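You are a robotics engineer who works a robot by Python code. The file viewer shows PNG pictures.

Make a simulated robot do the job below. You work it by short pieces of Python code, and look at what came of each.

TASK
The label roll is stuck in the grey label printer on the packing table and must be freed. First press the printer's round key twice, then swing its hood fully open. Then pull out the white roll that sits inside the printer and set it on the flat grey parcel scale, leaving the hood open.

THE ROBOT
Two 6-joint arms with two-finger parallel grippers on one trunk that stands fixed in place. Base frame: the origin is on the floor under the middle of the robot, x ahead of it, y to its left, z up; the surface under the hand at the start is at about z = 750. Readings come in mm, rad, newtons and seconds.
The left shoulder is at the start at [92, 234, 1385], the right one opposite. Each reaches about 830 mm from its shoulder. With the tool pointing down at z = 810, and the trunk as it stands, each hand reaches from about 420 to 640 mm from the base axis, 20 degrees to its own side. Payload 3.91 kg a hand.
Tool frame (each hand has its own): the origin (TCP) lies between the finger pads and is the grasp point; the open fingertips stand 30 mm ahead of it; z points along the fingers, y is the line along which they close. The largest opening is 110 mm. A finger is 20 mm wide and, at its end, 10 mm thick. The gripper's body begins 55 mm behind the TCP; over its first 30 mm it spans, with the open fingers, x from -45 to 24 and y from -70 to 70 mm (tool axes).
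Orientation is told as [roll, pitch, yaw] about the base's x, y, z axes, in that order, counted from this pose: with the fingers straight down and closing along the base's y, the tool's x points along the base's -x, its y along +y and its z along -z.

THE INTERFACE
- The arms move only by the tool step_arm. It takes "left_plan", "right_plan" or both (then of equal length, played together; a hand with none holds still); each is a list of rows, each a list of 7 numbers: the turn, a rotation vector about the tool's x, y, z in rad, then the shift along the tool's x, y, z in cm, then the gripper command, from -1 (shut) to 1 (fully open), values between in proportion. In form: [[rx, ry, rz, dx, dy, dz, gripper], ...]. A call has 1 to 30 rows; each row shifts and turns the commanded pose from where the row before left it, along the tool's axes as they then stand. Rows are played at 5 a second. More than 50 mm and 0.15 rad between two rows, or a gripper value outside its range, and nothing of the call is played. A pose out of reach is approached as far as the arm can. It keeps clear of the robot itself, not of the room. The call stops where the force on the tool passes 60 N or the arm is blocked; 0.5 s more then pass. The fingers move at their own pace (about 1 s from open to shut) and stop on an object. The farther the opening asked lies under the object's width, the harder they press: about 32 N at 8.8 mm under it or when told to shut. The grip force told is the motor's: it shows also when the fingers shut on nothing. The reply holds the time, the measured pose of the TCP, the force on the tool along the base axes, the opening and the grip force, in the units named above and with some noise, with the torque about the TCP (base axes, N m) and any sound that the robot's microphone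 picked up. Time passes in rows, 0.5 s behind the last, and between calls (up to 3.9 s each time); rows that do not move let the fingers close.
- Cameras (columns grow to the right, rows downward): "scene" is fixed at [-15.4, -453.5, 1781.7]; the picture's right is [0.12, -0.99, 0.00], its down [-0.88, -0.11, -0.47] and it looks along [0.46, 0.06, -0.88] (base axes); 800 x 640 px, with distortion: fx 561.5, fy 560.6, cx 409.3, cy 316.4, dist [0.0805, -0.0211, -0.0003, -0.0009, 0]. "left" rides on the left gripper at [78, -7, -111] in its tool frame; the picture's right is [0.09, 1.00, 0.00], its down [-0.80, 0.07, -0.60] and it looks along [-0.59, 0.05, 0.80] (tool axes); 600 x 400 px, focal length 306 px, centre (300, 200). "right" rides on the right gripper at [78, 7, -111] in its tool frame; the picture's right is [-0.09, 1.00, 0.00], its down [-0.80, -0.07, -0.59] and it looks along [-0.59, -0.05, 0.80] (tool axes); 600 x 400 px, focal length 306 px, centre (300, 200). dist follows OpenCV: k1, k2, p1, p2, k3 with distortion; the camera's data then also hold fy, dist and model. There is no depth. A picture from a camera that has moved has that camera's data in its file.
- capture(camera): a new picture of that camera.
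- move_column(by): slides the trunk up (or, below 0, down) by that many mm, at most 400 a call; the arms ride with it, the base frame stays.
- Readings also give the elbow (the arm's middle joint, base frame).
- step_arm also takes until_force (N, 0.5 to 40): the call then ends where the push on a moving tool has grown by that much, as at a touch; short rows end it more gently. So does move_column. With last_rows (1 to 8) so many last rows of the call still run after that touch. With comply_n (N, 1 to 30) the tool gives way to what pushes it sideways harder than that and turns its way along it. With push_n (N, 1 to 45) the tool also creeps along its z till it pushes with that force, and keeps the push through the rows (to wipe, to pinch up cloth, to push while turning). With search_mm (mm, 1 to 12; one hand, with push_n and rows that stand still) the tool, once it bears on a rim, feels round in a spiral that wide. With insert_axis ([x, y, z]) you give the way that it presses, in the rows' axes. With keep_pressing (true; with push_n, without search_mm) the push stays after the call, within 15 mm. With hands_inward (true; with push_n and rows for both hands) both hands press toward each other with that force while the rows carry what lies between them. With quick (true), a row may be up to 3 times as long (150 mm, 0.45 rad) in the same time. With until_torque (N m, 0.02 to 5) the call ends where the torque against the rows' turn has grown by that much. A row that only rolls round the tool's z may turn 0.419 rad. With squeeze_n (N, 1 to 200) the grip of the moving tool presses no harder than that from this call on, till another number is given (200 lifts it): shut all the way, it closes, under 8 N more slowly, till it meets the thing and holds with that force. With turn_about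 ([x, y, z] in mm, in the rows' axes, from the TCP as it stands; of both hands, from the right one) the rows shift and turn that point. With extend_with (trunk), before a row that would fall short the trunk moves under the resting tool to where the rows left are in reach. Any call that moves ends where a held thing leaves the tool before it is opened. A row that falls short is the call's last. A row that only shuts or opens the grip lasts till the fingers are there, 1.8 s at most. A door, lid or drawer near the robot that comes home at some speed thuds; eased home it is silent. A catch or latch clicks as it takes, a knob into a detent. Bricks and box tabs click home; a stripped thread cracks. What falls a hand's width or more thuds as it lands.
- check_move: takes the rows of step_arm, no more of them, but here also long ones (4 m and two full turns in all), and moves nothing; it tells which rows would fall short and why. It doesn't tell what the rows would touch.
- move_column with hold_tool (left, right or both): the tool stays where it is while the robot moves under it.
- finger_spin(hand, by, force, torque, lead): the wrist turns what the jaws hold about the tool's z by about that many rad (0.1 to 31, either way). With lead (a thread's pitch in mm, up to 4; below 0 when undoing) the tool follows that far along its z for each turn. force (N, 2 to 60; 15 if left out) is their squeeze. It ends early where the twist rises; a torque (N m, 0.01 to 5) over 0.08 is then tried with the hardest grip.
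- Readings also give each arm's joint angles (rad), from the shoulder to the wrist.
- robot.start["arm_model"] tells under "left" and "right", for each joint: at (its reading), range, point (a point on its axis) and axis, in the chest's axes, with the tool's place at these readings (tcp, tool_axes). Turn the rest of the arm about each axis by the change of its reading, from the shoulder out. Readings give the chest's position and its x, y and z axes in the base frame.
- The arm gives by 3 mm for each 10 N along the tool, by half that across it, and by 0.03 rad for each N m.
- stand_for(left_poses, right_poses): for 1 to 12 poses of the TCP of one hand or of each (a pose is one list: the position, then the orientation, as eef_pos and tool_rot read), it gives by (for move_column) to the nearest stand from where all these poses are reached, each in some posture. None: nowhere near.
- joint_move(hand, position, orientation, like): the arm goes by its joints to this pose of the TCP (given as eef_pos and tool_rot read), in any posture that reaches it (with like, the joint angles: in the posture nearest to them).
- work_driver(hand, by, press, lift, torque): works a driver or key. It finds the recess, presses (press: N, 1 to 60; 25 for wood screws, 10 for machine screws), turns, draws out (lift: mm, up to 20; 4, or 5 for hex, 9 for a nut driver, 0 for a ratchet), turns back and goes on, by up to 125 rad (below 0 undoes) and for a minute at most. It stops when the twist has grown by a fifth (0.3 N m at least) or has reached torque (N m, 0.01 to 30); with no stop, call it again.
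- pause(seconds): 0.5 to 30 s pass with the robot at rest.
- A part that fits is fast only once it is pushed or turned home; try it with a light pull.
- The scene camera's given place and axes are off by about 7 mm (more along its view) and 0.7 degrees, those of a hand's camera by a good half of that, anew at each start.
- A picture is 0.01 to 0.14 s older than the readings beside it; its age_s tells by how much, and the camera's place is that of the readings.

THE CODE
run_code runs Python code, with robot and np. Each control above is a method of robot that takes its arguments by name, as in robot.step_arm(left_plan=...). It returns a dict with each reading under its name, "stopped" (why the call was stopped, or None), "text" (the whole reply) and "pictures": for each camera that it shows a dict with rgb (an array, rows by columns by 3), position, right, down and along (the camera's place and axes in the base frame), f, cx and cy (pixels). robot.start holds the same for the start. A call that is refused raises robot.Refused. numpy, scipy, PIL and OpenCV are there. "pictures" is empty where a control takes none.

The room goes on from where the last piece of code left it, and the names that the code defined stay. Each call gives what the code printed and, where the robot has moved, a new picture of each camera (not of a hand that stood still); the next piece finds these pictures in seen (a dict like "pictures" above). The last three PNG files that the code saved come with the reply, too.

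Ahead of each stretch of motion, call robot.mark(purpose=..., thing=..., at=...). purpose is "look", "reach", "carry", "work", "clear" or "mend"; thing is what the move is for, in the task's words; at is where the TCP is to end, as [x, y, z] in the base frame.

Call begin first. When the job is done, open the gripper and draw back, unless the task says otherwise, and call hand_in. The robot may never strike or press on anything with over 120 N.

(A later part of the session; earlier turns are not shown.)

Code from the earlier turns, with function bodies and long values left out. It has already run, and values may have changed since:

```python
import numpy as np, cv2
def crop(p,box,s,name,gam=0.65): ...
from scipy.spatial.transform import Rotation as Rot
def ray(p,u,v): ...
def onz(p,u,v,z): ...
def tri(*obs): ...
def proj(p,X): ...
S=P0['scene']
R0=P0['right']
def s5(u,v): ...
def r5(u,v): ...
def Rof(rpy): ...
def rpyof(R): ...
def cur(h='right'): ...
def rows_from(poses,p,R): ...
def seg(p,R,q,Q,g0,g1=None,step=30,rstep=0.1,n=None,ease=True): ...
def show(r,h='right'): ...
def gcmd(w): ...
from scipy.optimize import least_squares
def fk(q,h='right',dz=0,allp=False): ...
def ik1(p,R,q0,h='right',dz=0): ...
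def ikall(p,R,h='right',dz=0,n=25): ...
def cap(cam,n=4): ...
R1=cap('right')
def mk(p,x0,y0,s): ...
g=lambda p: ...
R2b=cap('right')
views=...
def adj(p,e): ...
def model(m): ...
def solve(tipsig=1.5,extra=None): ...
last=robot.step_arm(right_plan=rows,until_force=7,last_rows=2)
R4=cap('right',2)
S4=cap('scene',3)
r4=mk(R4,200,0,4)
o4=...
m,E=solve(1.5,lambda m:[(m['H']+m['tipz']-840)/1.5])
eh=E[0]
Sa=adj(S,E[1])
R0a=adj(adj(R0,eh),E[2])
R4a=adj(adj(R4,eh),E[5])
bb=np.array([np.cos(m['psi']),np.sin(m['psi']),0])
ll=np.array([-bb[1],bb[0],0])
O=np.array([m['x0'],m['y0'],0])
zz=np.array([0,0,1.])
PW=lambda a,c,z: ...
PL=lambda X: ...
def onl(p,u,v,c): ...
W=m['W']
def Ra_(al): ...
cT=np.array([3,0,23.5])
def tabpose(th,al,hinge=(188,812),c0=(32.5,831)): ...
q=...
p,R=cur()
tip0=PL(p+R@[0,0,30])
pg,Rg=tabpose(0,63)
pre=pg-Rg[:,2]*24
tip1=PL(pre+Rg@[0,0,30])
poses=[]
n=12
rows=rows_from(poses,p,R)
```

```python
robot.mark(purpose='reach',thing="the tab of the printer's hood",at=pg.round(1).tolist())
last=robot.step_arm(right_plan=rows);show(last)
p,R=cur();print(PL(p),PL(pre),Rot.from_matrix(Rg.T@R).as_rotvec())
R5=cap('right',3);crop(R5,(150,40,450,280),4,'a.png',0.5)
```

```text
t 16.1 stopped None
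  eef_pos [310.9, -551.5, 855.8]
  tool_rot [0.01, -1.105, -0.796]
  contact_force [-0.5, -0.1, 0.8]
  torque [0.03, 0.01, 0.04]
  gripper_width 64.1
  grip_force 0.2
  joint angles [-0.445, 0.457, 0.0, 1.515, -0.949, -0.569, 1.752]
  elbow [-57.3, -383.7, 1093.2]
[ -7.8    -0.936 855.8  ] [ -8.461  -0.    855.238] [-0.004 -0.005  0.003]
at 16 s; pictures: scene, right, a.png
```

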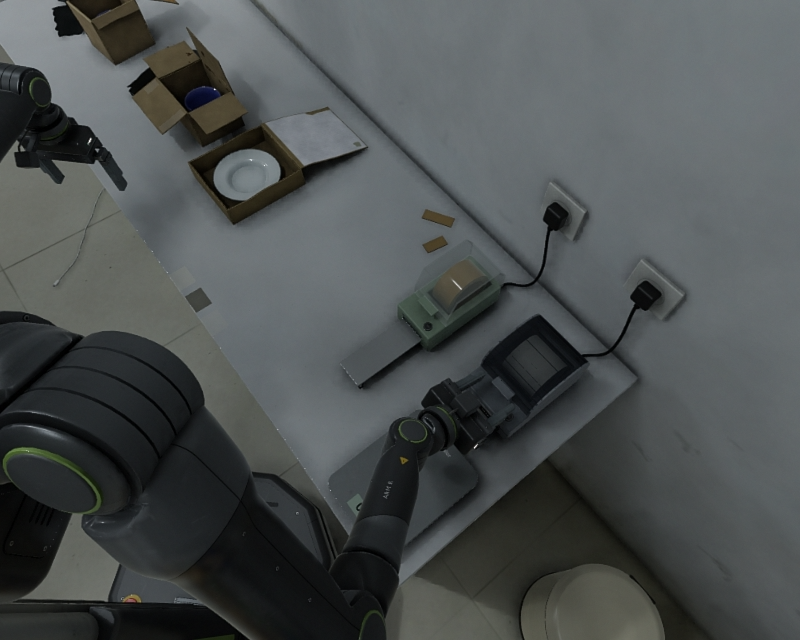

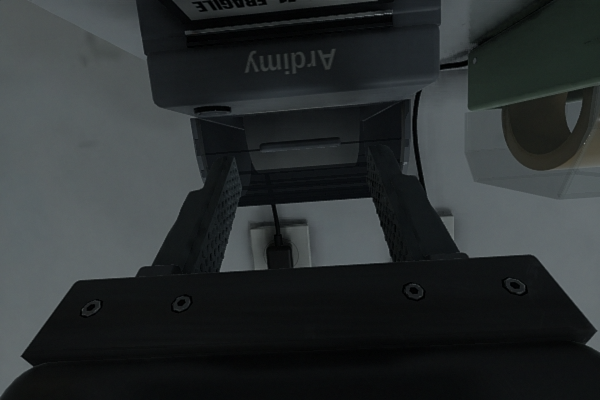

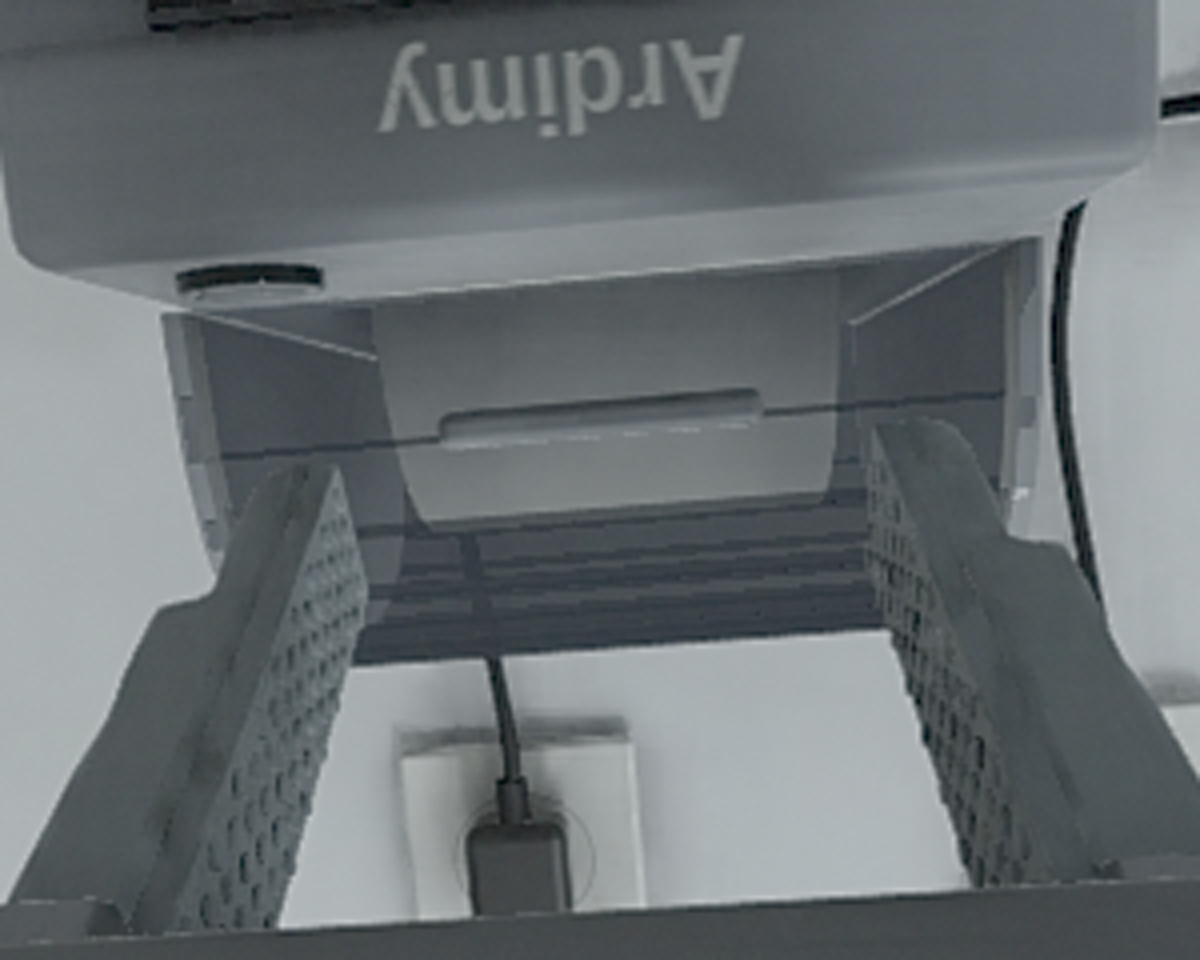

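```python
r5_=mk(R5,150,40,4)
o5={'tab_fr':(440,448),'tab_fl':(764,420),'deck_br':(162,313),'deck_bl':(1042,236),'key':(254,293),'deck_fr':(22,258),'deck_fl':(1152,160)}
views.append(('h',R5,{k:r5_(*v)[1:] for k,v in o5.items()}))
m,E=solve(1.5,lambda m:[(m['H']+m['tipz']-840)/1.5])
eh=E[0]
Sa=adj(S,E[1]);R0a=adj(adj(R0,eh),E[2]);R1a=adj(adj(R1,eh),E[3]);R2a=adj(adj(R2b,eh),E[4]);R4a=adj(adj(R4,eh),E[5]);R5a=adj(adj(R5,eh),E[6])
bb=np.array([np.cos(m['psi']),np.sin(m['psi']),0]);ll=np.array([-bb[1],bb[0],0]);O=np.array([m['x0'],m['y0'],0])
def onb(p,u,v,a):
    o,d=ray(p,u,v);t=(a-(o-O)@bb)/(d@bb);return PL(o+t*d)
print('tab',[onb(R5a,*r5_(*uv)[1:],m['tb0']) for uv in [(440,448),(440,416),(764,420),(760,389)]])
X,e=tri((R5a,*r5_(511,778)[1:]),(Sa,636,308));print('plug cable',PL(X),e)
X,e=tri((R5a,*r5_(402,757)[1:]),(Sa,667,319));print('plate corner',PL(X),e)
print('plug',[onb(R5a,*uv,265) for uv in [(267,247),(292,245),(268,268)]])
crop(S,(600,240,720,360),8,'a.png',0.5)
print('roll',[onb(R5a,*r5_(*uv)[1:],a) for uv,a in [((372,310),78),((838,268),78),((430,533),105),((822,503),105)]])
```

```text
cost 43.775855440667215 181
{'x0': (316.88, 0.57), 'y0': (-556.16, 0.56), 'psi': (-0.79, 0.0), 'W': (61.79, 0.31), 'H': (809.36, 0.74), 'Ld': (42.83, 0.41), 'kb': (16.49, 0.36), 'kl': (-40.36, 0.27), 'kz': (2.28, 0.3), 'tb0': (28.15, 0.41), 'tb1': (46.24, 0.49), 'tw': (21.6, 0.18), 'tz': (831.93, 0.78), 'Lb': (180.73, 2.32), 'Hz': (850.22, 3.11), 'zb': (753.24, 1.12), 'tipz': (29.92, 0.94), 'tipw': (0.33, 0.42)}
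[[-0.932 -4.841  5.838 -0.004 -0.001 -0.003]
 [ 1.522  3.275  1.235 -0.01   0.006  0.008]
 [ 0.121  0.028 -0.17   0.     0.    -0.001]
 [-0.557  0.409  0.223 -0.002 -0.002 -0.   ]
 [ 0.892 -0.52  -0.37   0.001  0.002  0.001]
 [-0.267 -0.195  0.027 -0.001 -0.001 -0.   ]
 [-0.07  -0.003  0.464  0.     0.    -0.001]]
key [ 299.985 -596.352  811.638]
tab [array([ 28.145, -21.789, 831.786]), array([ 28.145, -21.355, 827.614]), array([ 28.145,  21.25 , 831.579]), array([ 28.145,  20.96 , 827.558])]
plug cable [265.1   -51.27  945.116] [0.3, 0.3]
plate corner [291.099 -94.88  941.83 ] [1.1, 1.1]
plug [array([265.   , -67.015, 962.449]), array([265.   , -32.355, 961.846]), array([265.   , -68.643, 992.948])]
roll [array([ 78.   , -39.892, 807.851]), array([ 78.   ,  39.205, 807.722]), array([105.   , -39.133, 848.458]), array([105.   ,  38.089, 848.526])]
at 16 s; pictures: a.png
```

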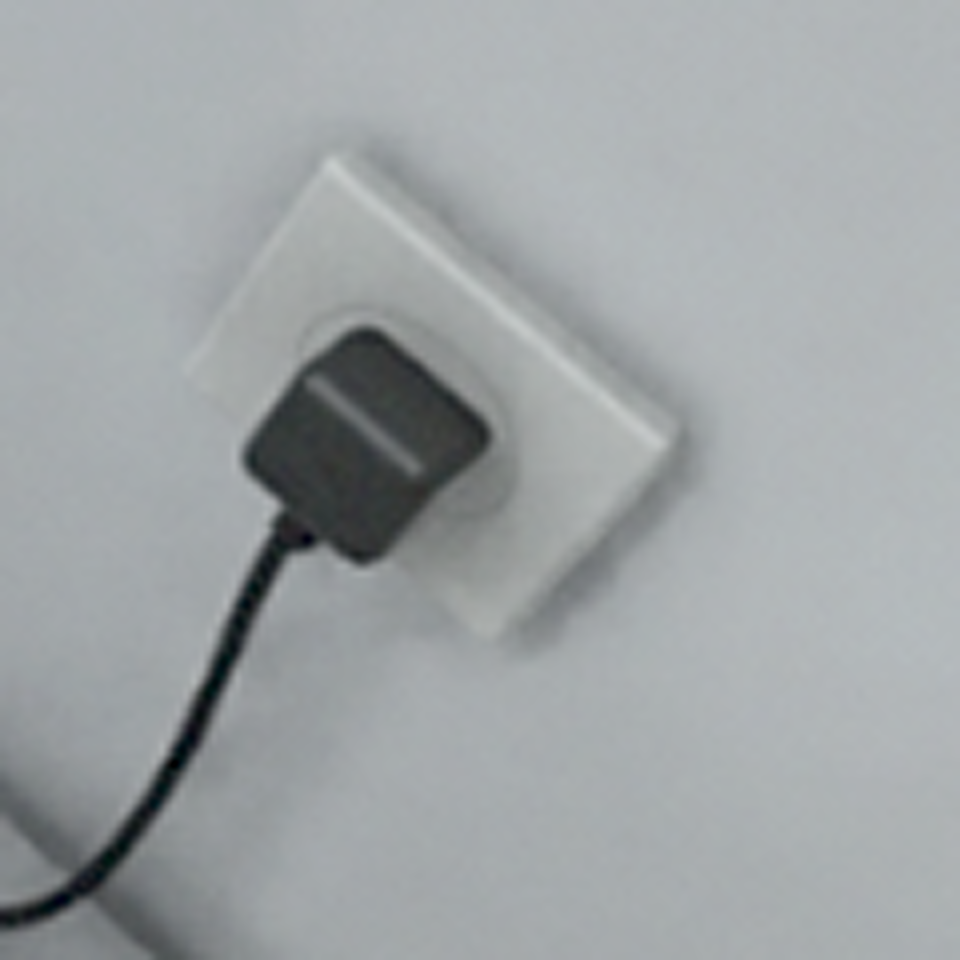

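```python
cT=np.array([3,0,24.]);c0=(32.5,829.7)
pg,Rg=tabpose(0,63,(188,810),c0)
p,R=cur()
last=robot.step_arm(right_plan=rows_from(seg(p,R,pg,Rg,gcmd(60),gcmd(54),n=4),p,R));show(last)
p,R=cur();print(PL(p+R@cT))
if np.linalg.norm(last['right_contact_force'])<3 and np.linalg.norm(p-pg)<2.5:
    last=robot.step_arm(right_plan=[[0,0,0,0,0,0,-1]],squeeze_n=20);show(last)
    p,R=cur();print(PL(p+R@cT))
R6=cap('right',2);crop(R6,(150,40,450,280),4,'a.png',0.5)
```

```text
t 17.4 stopped None
  eef_pos [325.5, -563.0, 841.9]
  tool_rot [-0.004, -1.096, -0.787]
  contact_force [0.0, -0.9, -0.4]
  torque [-0.01, 0.0, -0.02]
  gripper_width 54.1
  grip_force 0.1
  joint angles [-0.386, 0.469, 0.0, 1.424, -0.955, -0.541, 1.77]
  elbow [-37.0, -386.3, 1085.4]
[ 30.908   1.145 828.26 ]
t 18.5 stopped None
  eef_pos [325.9, -564.3, 842.5]
  tool_rot [-0.011, -1.094, -0.783]
  contact_force [-1.6, -4.2, 1.7]
  torque [-0.02, 0.2, 0.01]
  gripper_width 43.9
  grip_force 19.2
  joint angles [-0.384, 0.471, 0.0, 1.421, -0.953, -0.541, 1.768]
  elbow [-34.2, -389.2, 1086.7]
[ 32.083   0.421 828.821]
at 19 s; pictures: scene, right, a.png
```

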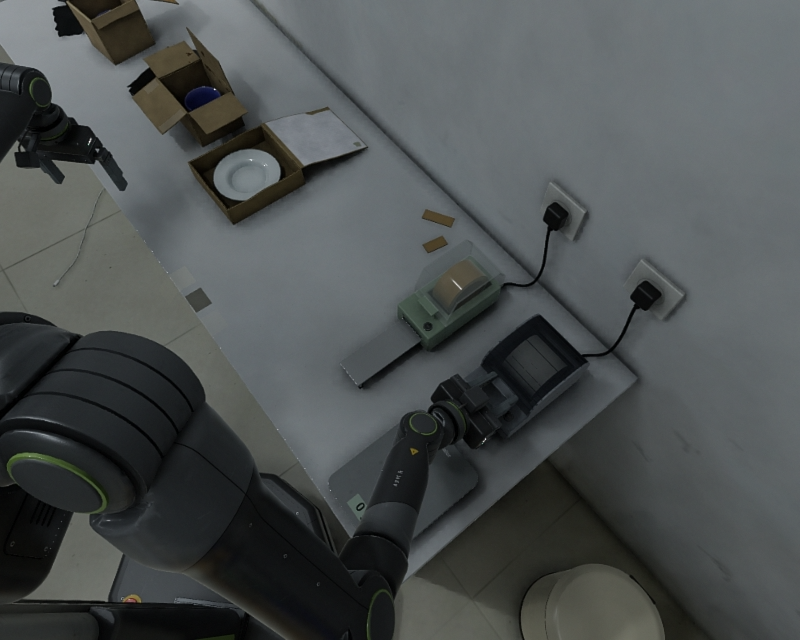

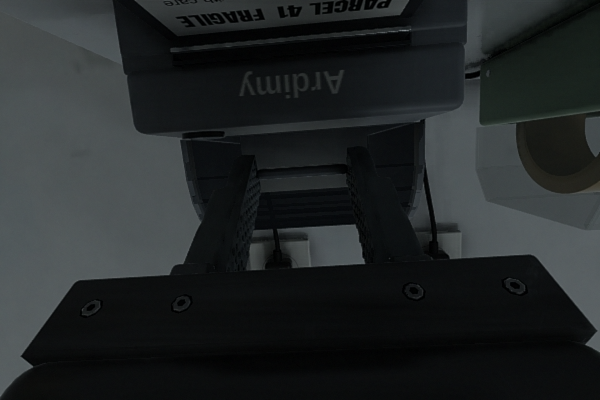

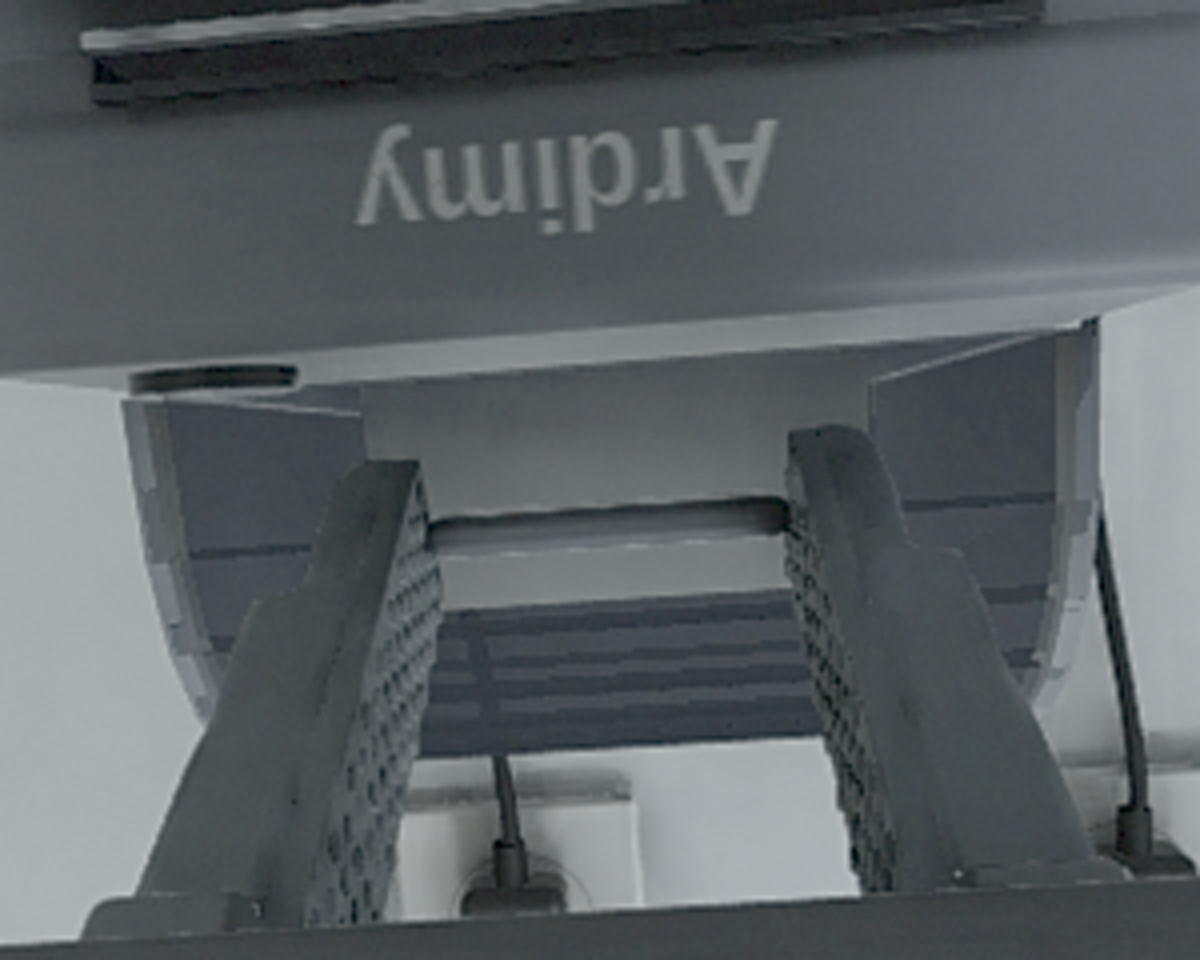

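```python
def alf(th): return np.interp(th,[0,30,60,90,115],[63,47,34,25,20])
hinge=(188,810)
p,R=cur();cs=PL(p+R@cT);c0=(cs[0],cs[2])
robot.mark(purpose='work',thing="the printer's hood (swing it fully open)",at=tabpose(105,22,hinge,c0)[0].round(1).tolist())
ths=[1,2.5,4.5,7,10,13,16,19,22,25,28,30]
poses=[(*tabpose(t,alf(t),hinge,c0),-1) for t in ths]
last=robot.step_arm(right_plan=rows_from(poses,p,R),until_force=18);show(last);print(last['text'].split('right_elbow')[1])
def st():
    p,R=cur();F=np.array(last['right_contact_force']);T=np.array(last['right_torque'])
    print('c',PL(p+R@cT),'tcp',PL(p),'al',np.degrees(np.arctan2(R[:,2]@bb,-R[2,2])),'F(b,l,z)',np.array([F@bb,F@ll,F[2]]),'T',np.array([T@bb,T@ll,T[2]]))
st()
R7=cap('right',2);crop(R7,(100,0,500,280),3,'a.png',0.5)
S7=cap('scene',3);crop(S7,(420,290,620,470),5,'b.png')
```

```text
t 22.5 stopped None
  eef_pos [349.3, -588.4, 922.9]
  tool_rot [0.002, -0.819, -0.79]
  contact_force [-3.1, -2.3, -0.3]
  torque [0.04, 0.07, 0.01]
  gripper_width 43.6
  grip_force 18.4
  joint angles [-0.403, 0.782, 0.0, 1.724, -0.033, -0.822, 1.22]
  elbow [-24.6, -478.8, 1149.2]
: [-24.6, -478.8, 1149.2]
right joints allow a turn about the tool's z of: [1.745, -4.189]
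trunk travel left (down, up): [-875.0, 65.0]
chest position: [5.1, -2.9, 1379.3]
chest axes: [[1.0, -0.0001, -0.0029], [0.0001, 1.0, 0.002], [0.0029, -0.002, 1.0]]
c [ 61.207   0.131 904.318] tcp [ 45.725   0.148 922.9  ] al 46.925321293465124 F(b,l,z) [-0.564 -3.819 -0.3  ] T [-0.021  0.078  0.01 ]
at 22 s; pictures: scene, right, a.png, b.png
```

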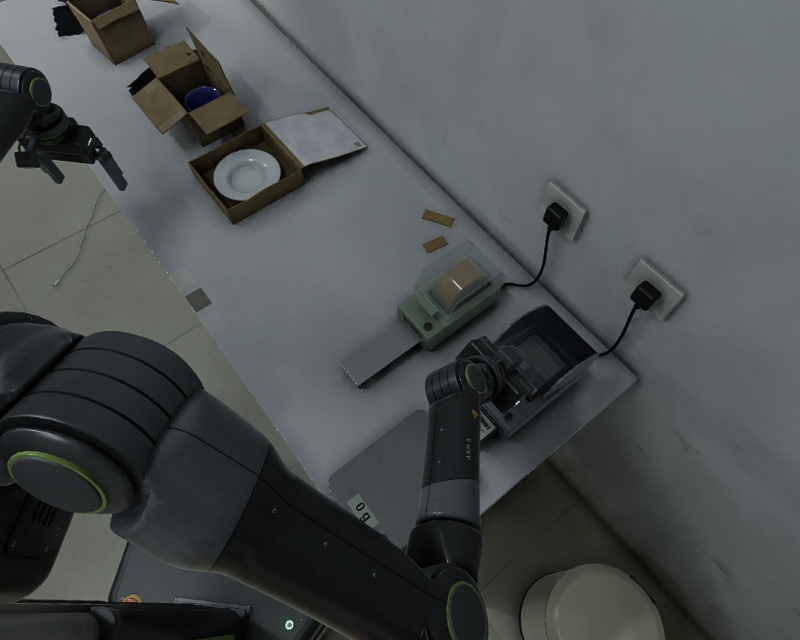

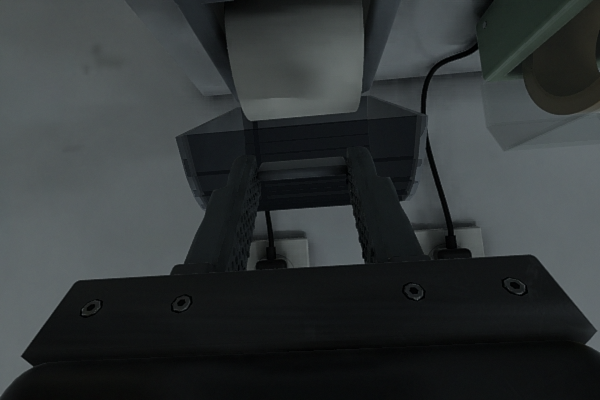

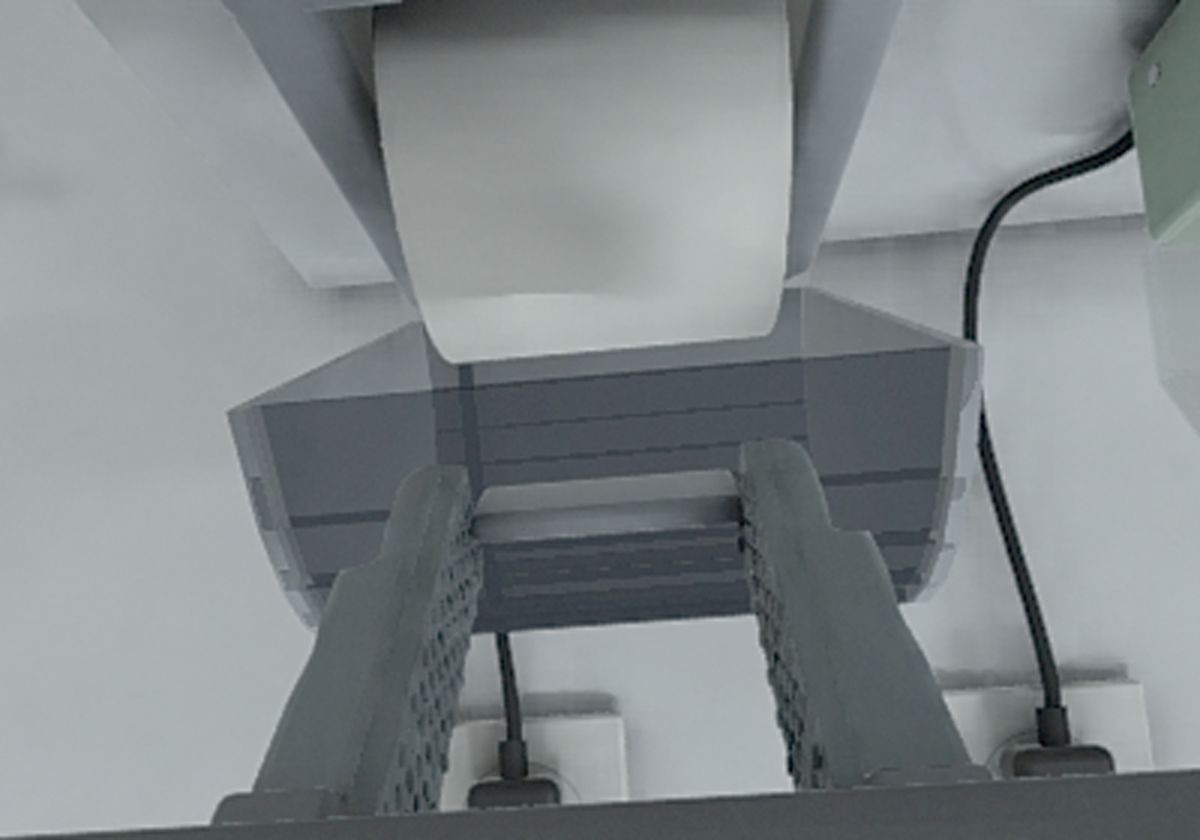

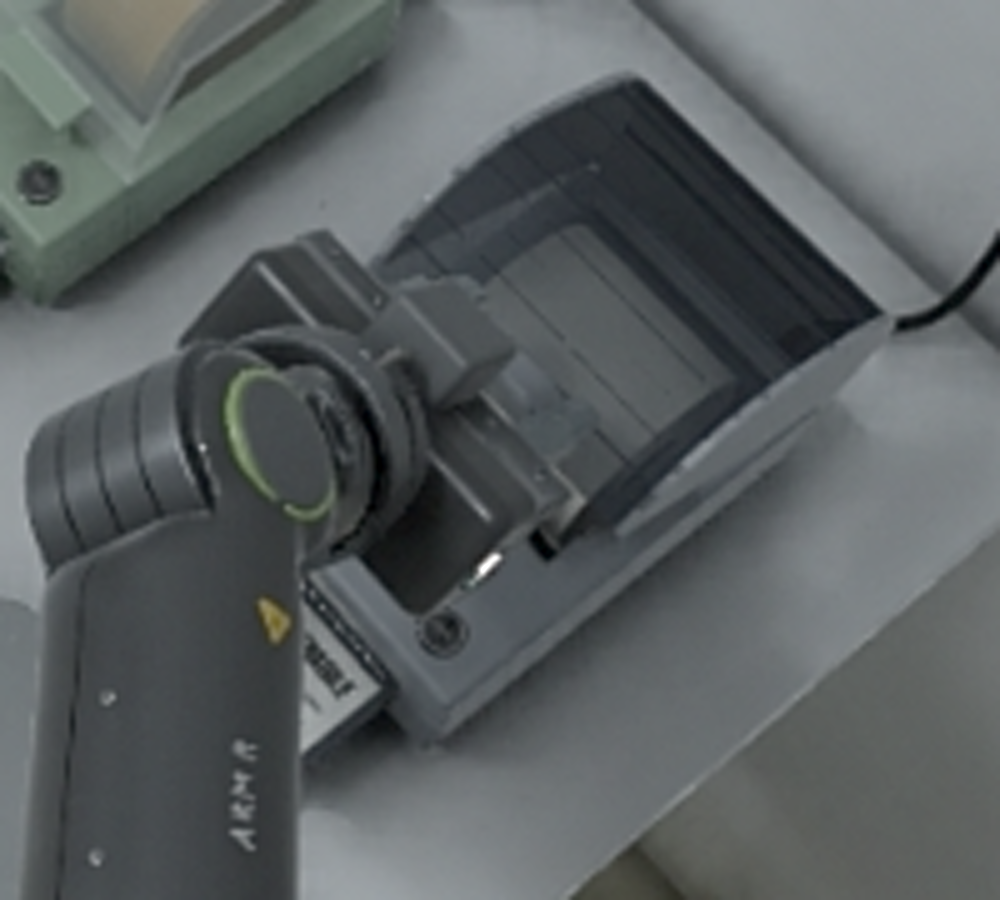

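```python
R7a=adj(R7,eh);r7=mk(R7a,100,0,3);W=m['W']
for uv in [(228,413),(420,322),(222,0),(418,305)]: print(onl(*r7(*uv),-W), PL(onz(*r7(*uv),809.4)))
for uv in [(983,346),(808,287),(900,0),(808,272)]: print(onl(*r7(*uv),W), PL(onz(*r7(*uv),809.4)))
def pair(a,b,W):
    def f(x): return np.r_[proj(a[0],PW(x[0],-W+x[2],x[1]))-np.array(a[1:])-.5,proj(b[0],PW(x[0],W+x[2],x[1]))-np.array(b[1:])-.5]
    s=least_squares(f,[150,830,0]);return s.x,s.fun
print(pair(r7(228,413),r7(983,346),W));print(pair(r7(420,322),r7(808,287),W));print(pair(r7(418,305),r7(808,272),W))
```

```text
[ 58.878 -61.793 884.342] [ 265.934 -160.399  809.4  ]
[191.691 -61.793 811.684] [196.755 -63.044 809.4  ]
[ 59.282 -61.793 809.507] [ 59.404 -61.85  809.4  ]
[190.02  -61.793 806.772] [184.449 -60.408 809.4  ]
[ 61.474  61.793 882.752] [261.669 137.883 809.4  ]
[197.947  61.793 808.628] [196.238  61.457 809.4  ]
[ 83.042  61.793 804.334] [ 76.612  59.664 809.4  ]
[195.761  61.793 804.689] [185.726  59.807 809.4  ]
(array([ 60.095, 883.829,  -0.336]), array([-0.055, -0.659,  0.052,  0.628]))
(array([194.608, 810.778,  -0.244]), array([-0.011, -0.123,  0.011,  0.12 ]))
(array([192.753, 806.328,  -0.185]), array([ 0.028,  0.309, -0.027, -0.301]))
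at 22 s; pictures: none, as the robot has not moved
```

```python
hinge=(196,810.5)
def c0from(cs,th,hinge,dr=0):
    v=np.array([cs[0],cs[2]])-hinge;v*=1+dr/np.linalg.norm(v);t=np.radians(-th)
    return np.array(hinge)+[v[0]*np.cos(t)+v[1]*np.sin(t),-v[0]*np.sin(t)+v[1]*np.cos(t)]
p,R=cur();c0=c0from(PL(p+R@cT),28.5,hinge);print(c0)
def alf(th): return np.interp(th,[28.5,60,80,115],[47,35,28,22])
ths=28.5+(80-28.5)*np.array([0.45*t+0.55*(0.5-0.5*np.cos(np.pi*t)) for t in np.arange(1,15)/14])
rows=rows_from([(*tabpose(t,alf(t),hinge,c0),-1) for t in ths],p,R)
print(robot.check_move(right_plan=rows_from([(*tabpose(t,alf(t),hinge,c0),-1) for t in np.arange(32,115,4)],p,R))['text'])
last=robot.step_arm(right_plan=rows);show(last);print(last['text'].split('right_elbow')[1]);st()
R8=cap('right',2);crop(R8,(100,0,500,280),3,'a.png',0.5)
S8=cap('scene',3);crop(S8,(440,250,680,470),4,'b.png')
```

```text
[ 32.776 828.631]
every row is in reach
t 26.2 stopped None
  eef_pos [441.0, -681.5, 997.5]
  tool_rot [0.004, -0.489, -0.782]
  contact_force [-0.9, 0.2, -10.8]
  torque [0.09, 0.2, -0.02]
  gripper_width 44.1
  grip_force 18.8
  joint angles [-0.019, 1.075, 0.0, 1.358, 0.782, -1.049, 0.689]
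  elbow [95.2, -545.0, 1211.1]
: [95.2, -545.0, 1211.1]
right joints allow a turn about the tool's z of: [2.269, -3.665]
trunk travel left (down, up): [-875.0, 65.0]
chest position: [6.2, -4.3, 1379.5]
chest axes: [[1.0, 0.0, -0.0048], [0.0, 1.0, 0.0033], [0.0048, -0.0033, 1.0]]
c [185.023  -0.656 974.904] tcp [176.399  -0.785 997.5  ] al 28.01668670814592 F(b,l,z) [ -0.778  -0.495 -10.8  ] T [-0.078  0.205 -0.02 ]
at 26 s; pictures: scene, right, a.png, b.png
```

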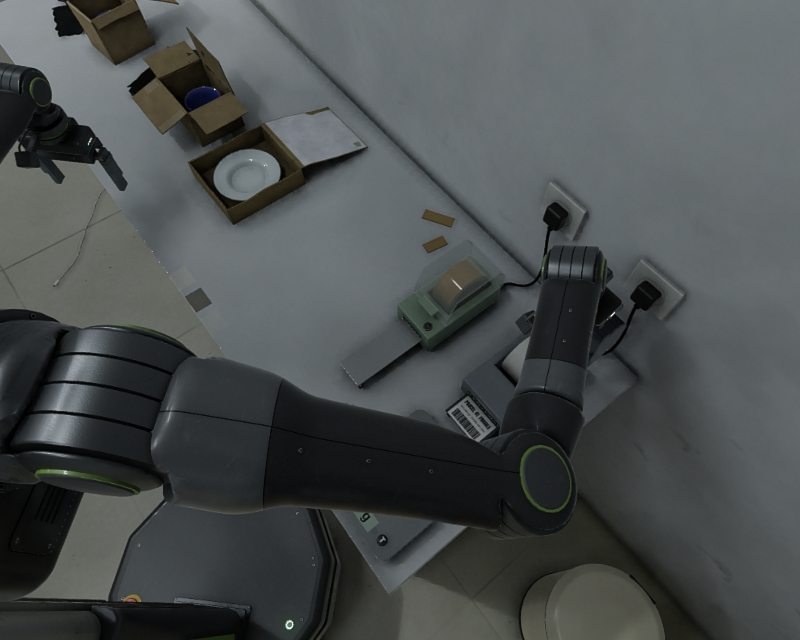

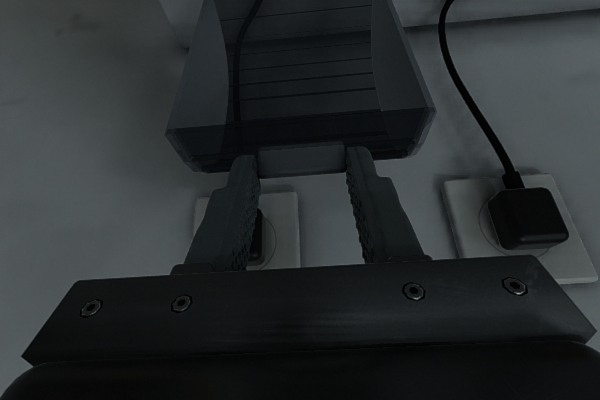

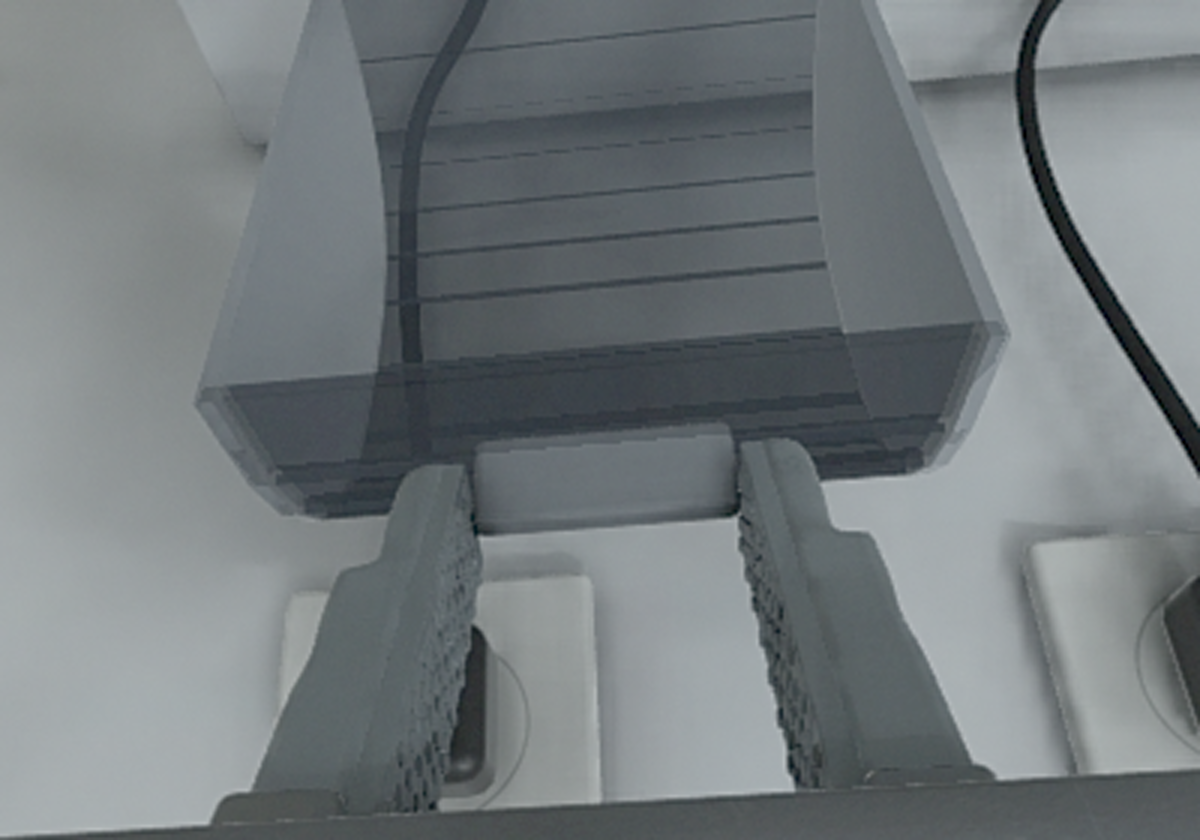

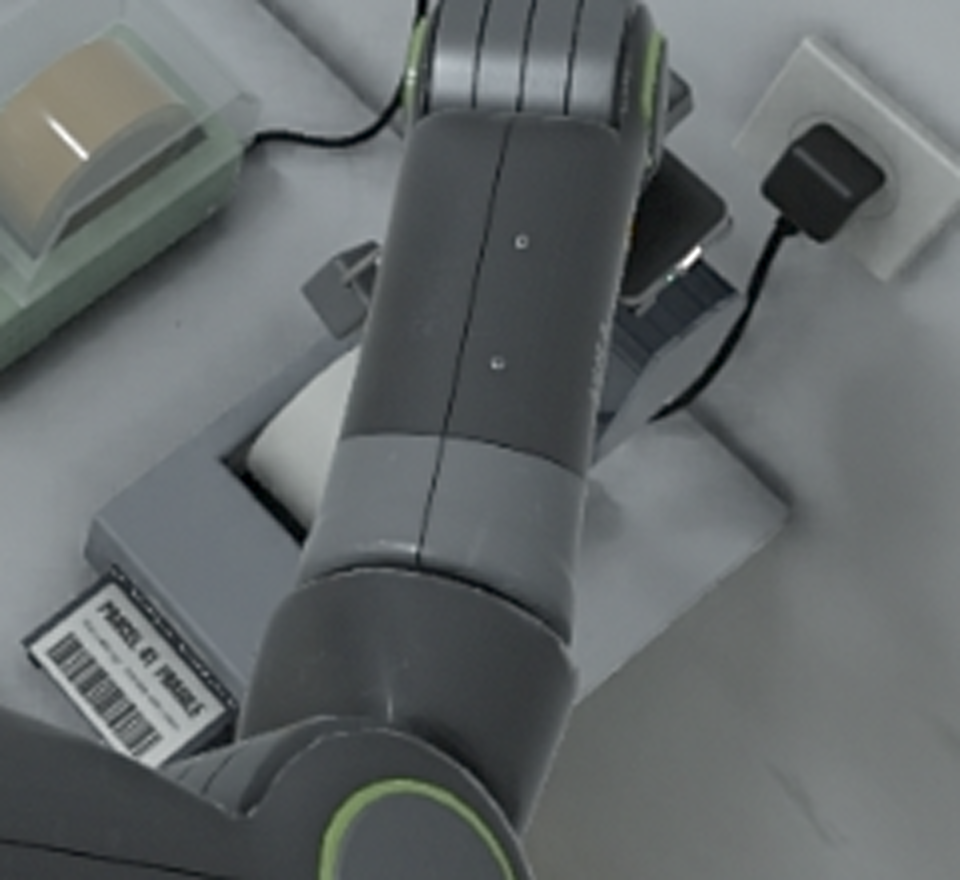

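```python
R8a=adj(R8,eh);r8=mk(R8a,100,0,3)
x,f=pair(r8(196,402),r8(1008,333),W);print(x,f,np.degrees(np.arctan2(x[1]-810,196-x[0])),np.hypot(x[1]-810,196-x[0]))
p,R=cur();cs=PL(p+R@cT)
ths=np.r_[83,86,89,91.5,np.arange(93,113,1.25)]
poses=[(*tabpose(t,alf(t),hinge,c0from(cs,80,hinge,-2.2*min(1,(t-80)/10))),-1) for t in ths]
last=robot.step_arm(right_plan=rows_from(poses,p,R),until_force=5);show(last);print(last['text'].split('right_elbow')[1]);st()
R9=cap('right',2);crop(R9,(100,0,500,280),3,'a.png',0.5)
S9=cap('scene',3);crop(S9,(440,230,700,470),4,'b.png')
```

```text
[169.667 961.703   1.443] [-0.04  -0.496  0.039  0.475] 80.15275696712317 153.97148951684687
t 29.4 stopped stopped in row 11 (right hand): the force on the tool changed by as much as was asked; the commanded pose now lies on the row's line, as far along as the tool got
  eef_pos [477.7, -716.8, 992.8]
  tool_rot [-0.001, -0.437, -0.787]
  contact_force [-0.8, 1.6, -8.1]
  torque [0.11, 0.06, 0.06]
  gripper_width 44.1
  grip_force 18.8
  joint angles [0.211, 1.014, 0.0, 1.038, 0.806, -1.08, 0.447]
  elbow [158.9, -528.3, 1205.0]
: [158.9, -528.3, 1205.0]
right joints allow a turn about the tool's z of: [2.443, -3.316]
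trunk travel left (down, up): [-875.0, 65.0]
chest position: [6.2, -3.9, 1379.5]
chest axes: [[1.0, 0.0002, -0.0047], [-0.0002, 1.0, 0.003], [0.0047, -0.003, 1.0]]
stopped in row 11 (right hand): the force on the tool changed by as much as was asked; the commanded pose now lies on the row's line, as far along as the tool got
c [234.749   0.194 969.786] tcp [227.31    0.227 992.8  ] al 25.03817995200548 F(b,l,z) [-1.697  0.565 -8.1  ] T [0.035 0.12  0.06 ]
at 29 s; pictures: scene, right, a.png, b.png
```

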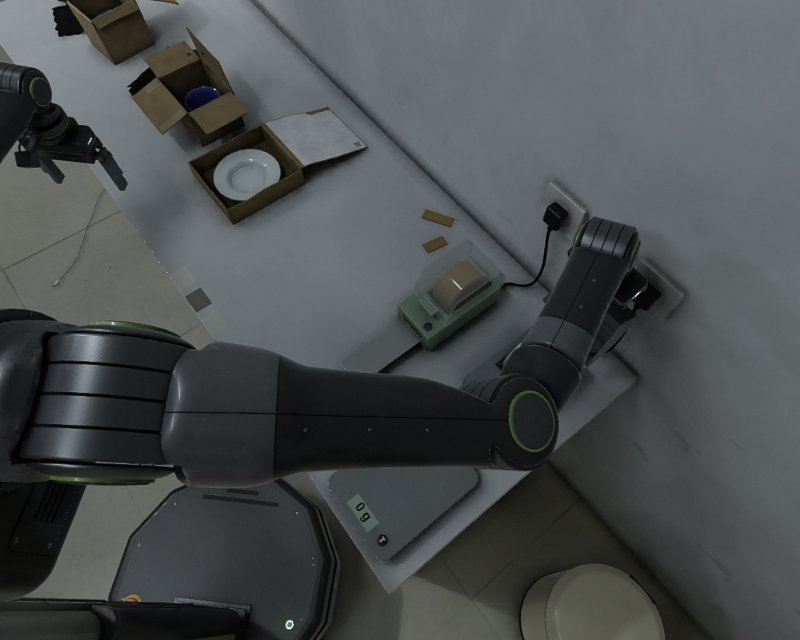

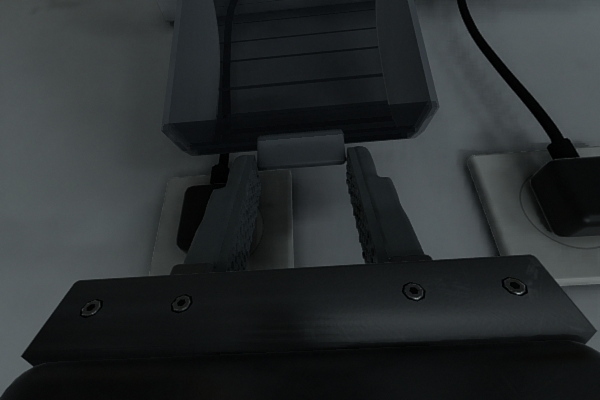

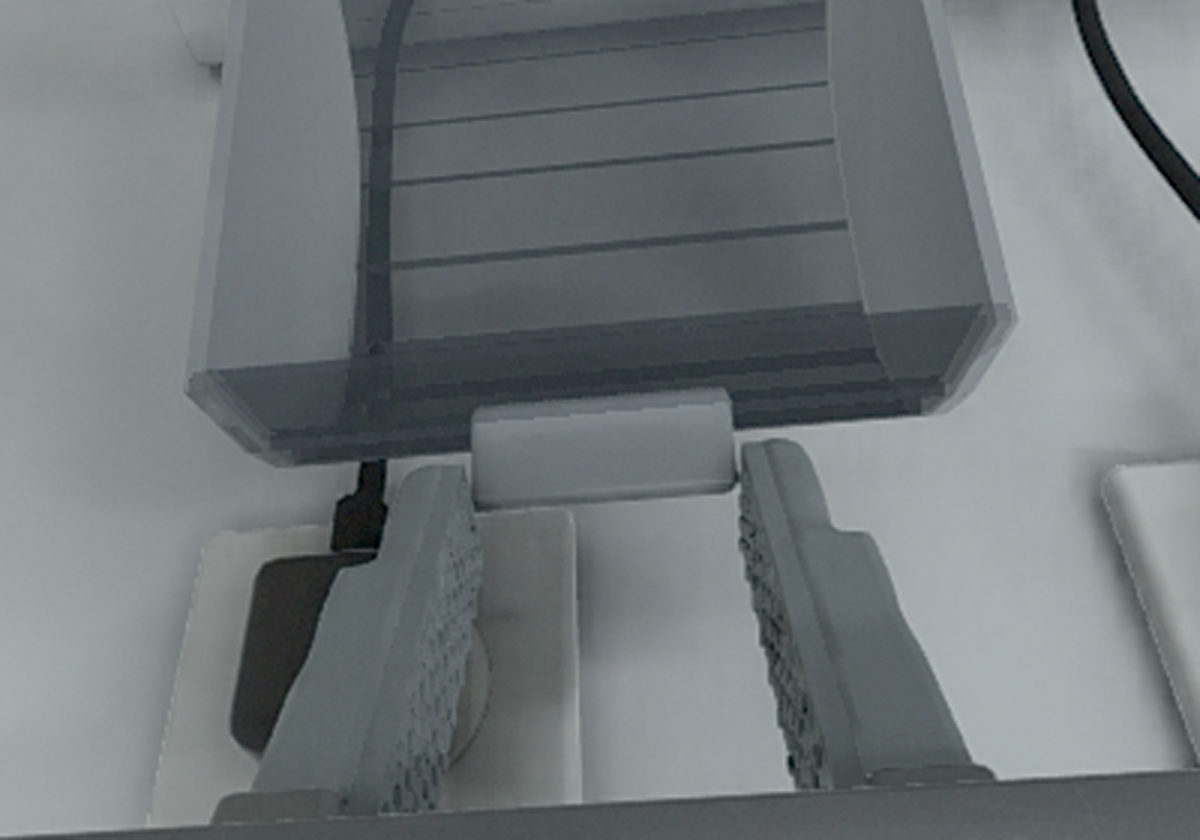

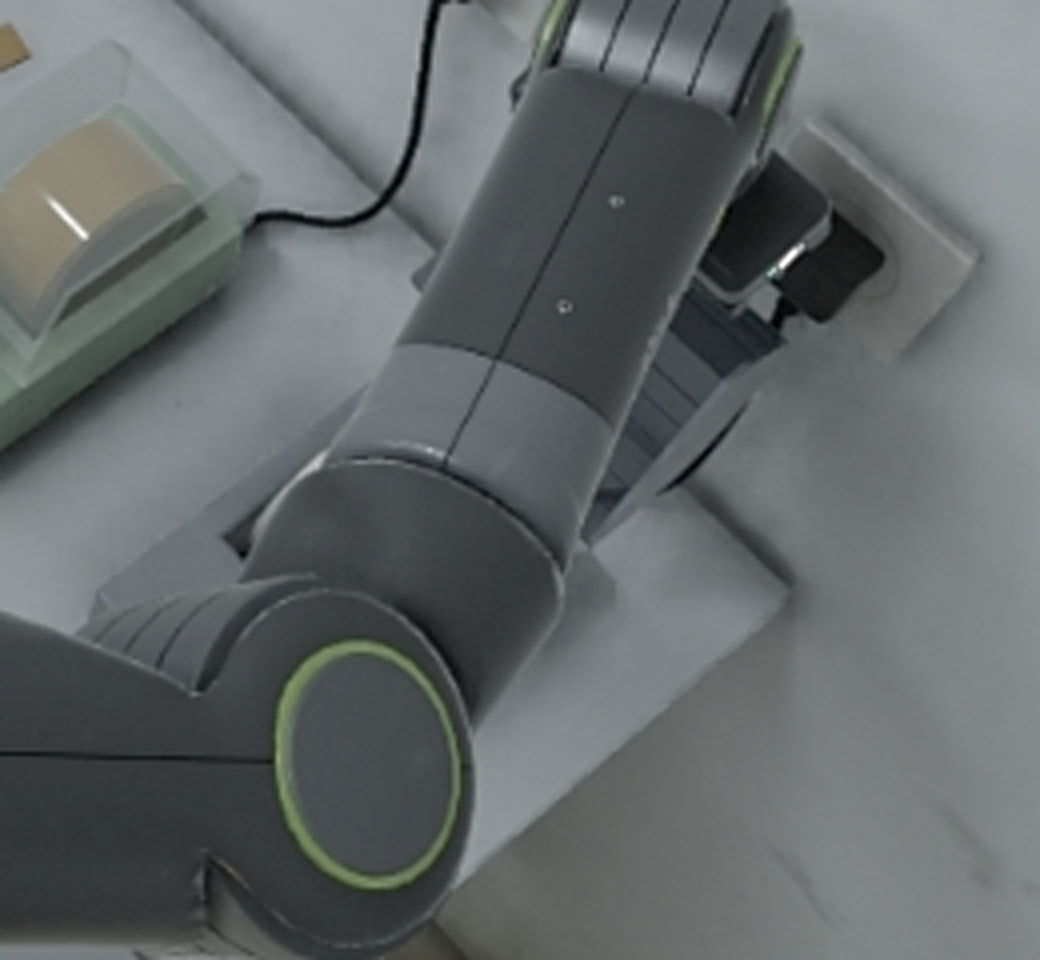

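```python
R9a=adj(R9,eh);r9=mk(R9a,100,0,3)
x,f=pair(r9(186,388),r9(1017,318),W);print(x,f,np.degrees(np.arctan2(x[1]-810,196-x[0])),np.hypot(x[1]-810,196-x[0]))
p,R=cur()
x,f=pair(r9(475,508),r9(740,490),21.8);print('tab front',x,R.T@(PW(x[0],x[2],x[1])-p))
for a,b in [((186,388),(232,0)),((1017,318),(943,0))]:
    s=-1 if a[0]<600 else 1
    A=onl(*r9(*a),s*W+1);B=onl(*r9(*b),s*W+1);print(A,B,np.degrees(np.arctan2(A[2]-B[2],B[0]-A[0])))
for a,b in [((196,402),(310,0)),((1008,333),(880,0))]:
    s=-1 if a[0]<600 else 1
    A=onl(*r8(*a),s*W+1.4);B=onl(*r8(*b),s*W+1.4);print(A,B,np.degrees(np.arctan2(A[2]-B[2],B[0]-A[0])))
X,e=tri(r9(574,510),r8(592,576),(R5a,*r5_(634,740)[1:]));print('plate',PL(X),e)
X,e=tri(r9(364,500),(R5a,*r5_(511,778)[1:]),r7(512,742));print('boot',PL(X),e)
print('plug front edge',onl(*r9(232,735),-67),onl(*r9(256,570),-67))
print('finger back',PL(p+R@[-10,-32,30]),PL(p+R@[-10,-36,6]),'body',PL(p+R@[-45,-70,-55]))
```

```text
[213.666 957.039   2.199] [-0.011 -0.135  0.011  0.129] 96.85105036788316 148.0961259846159
tab front [236.062 967.689   2.394] [ 2.7    2.204 26.452]
[215.076 -60.793 955.481] [202.034 -60.793 874.206] 99.11677266303634
[211.719  62.793 958.515] [201.72   62.793 897.365] 99.2866297583099
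[169.399 -60.393 961.893] [185.56  -60.393 835.798] 82.69656087720927
[169.816  63.193 960.996] [180.896  63.193 863.303] 83.52943179807112
plate [281.388  -7.828 939.013] [0.8, 0.9, 1.0]
boot [262.422 -50.032 945.742] [1.7, 1.4, 2.3]
plug front edge [259.783 -67.    995.214] [258.505 -67.    962.199]
finger back [249.016 -31.829 969.88 ] [238.852 -35.793 991.629] body [ 244.692  -69.739 1061.74 ]
at 29 s; pictures: none, as the robot has not moved
```

```python
hinge=(192,812)
p,R=cur();cs=PL(p+R@cT);v=np.array([cs[0],cs[2]])-hinge;v/=np.linalg.norm(v);rad=v[0]*bb+v[1]*zz;tan=v[1]*bb-v[0]*zz
last=robot.step_arm(right_plan=rows_from([(p-2.2*rad+0.5*tan,R,-1)],p,R));st()
F=np.array(last['right_contact_force']);print('rad',F@rad,'tan',F@tan)
p,R=cur();cs=PL(p+R@cT)
poses=[(*tabpose(t,25,hinge,c0from(cs,99,hinge)),-1) for t in np.arange(99.4,105.1,0.4)]
last=robot.step_arm(right_plan=rows_from(poses,p,R),until_force=4);show(last);print(last['text'].split('right_elbow')[1]);st()
F=np.array(last['right_contact_force']);print('rad',F@rad,'tan',F@tan)
R10=cap('right',2);crop(R10,(100,0,500,280),3,'a.png',0.5)
```

```text
c [234.537   0.265 969.886] tcp [227.098   0.297 992.9  ] al 25.03817995200548 F(b,l,z) [-1.626 -0.213 -6.5  ] T [-0.05   0.148  0.05 ]
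rad -6.699087455402889 tan 0.13010807451004283
t 31.5 stopped stopped in row 6 (right hand): the force on the tool changed by as much as was asked; the commanded pose now lies on the row's line, as far along as the tool got
  eef_pos [480.5, -717.4, 992.0]
  tool_rot [-0.001, -0.437, -0.787]
  contact_force [-2.0, 1.4, -6.4]
  torque [0.06, 0.06, 0.05]
  gripper_width 44.0
  grip_force 19.1
  joint angles [0.225, 1.009, 0.0, 1.016, 0.805, -1.077, 0.429]
  elbow [160.1, -526.3, 1204.8]
: [160.1, -526.3, 1204.8]
right joints allow a turn about the tool's z of: [2.443, -3.316]
trunk travel left (down, up): [-875.0, 65.0]
chest position: [6.3, -3.2, 1379.2]
chest axes: [[1.0, 0.0001, -0.0045], [-0.0001, 1.0, 0.0026], [0.0045, -0.0026, 1.0]]
stopped in row 6 (right hand): the force on the tool changed by as much as was asked; the commanded pose now lies on the row's line, as far along as the tool got
c [237.153   1.751 968.986] tcp [229.713   1.783 992.   ] al 25.03817995200548 F(b,l,z) [-2.404 -0.425 -6.4  ] T [-0.     0.085  0.05 ]
rad -6.805945094071146 tan -0.6467049657722128
at 31 s; pictures: scene, a.png
```

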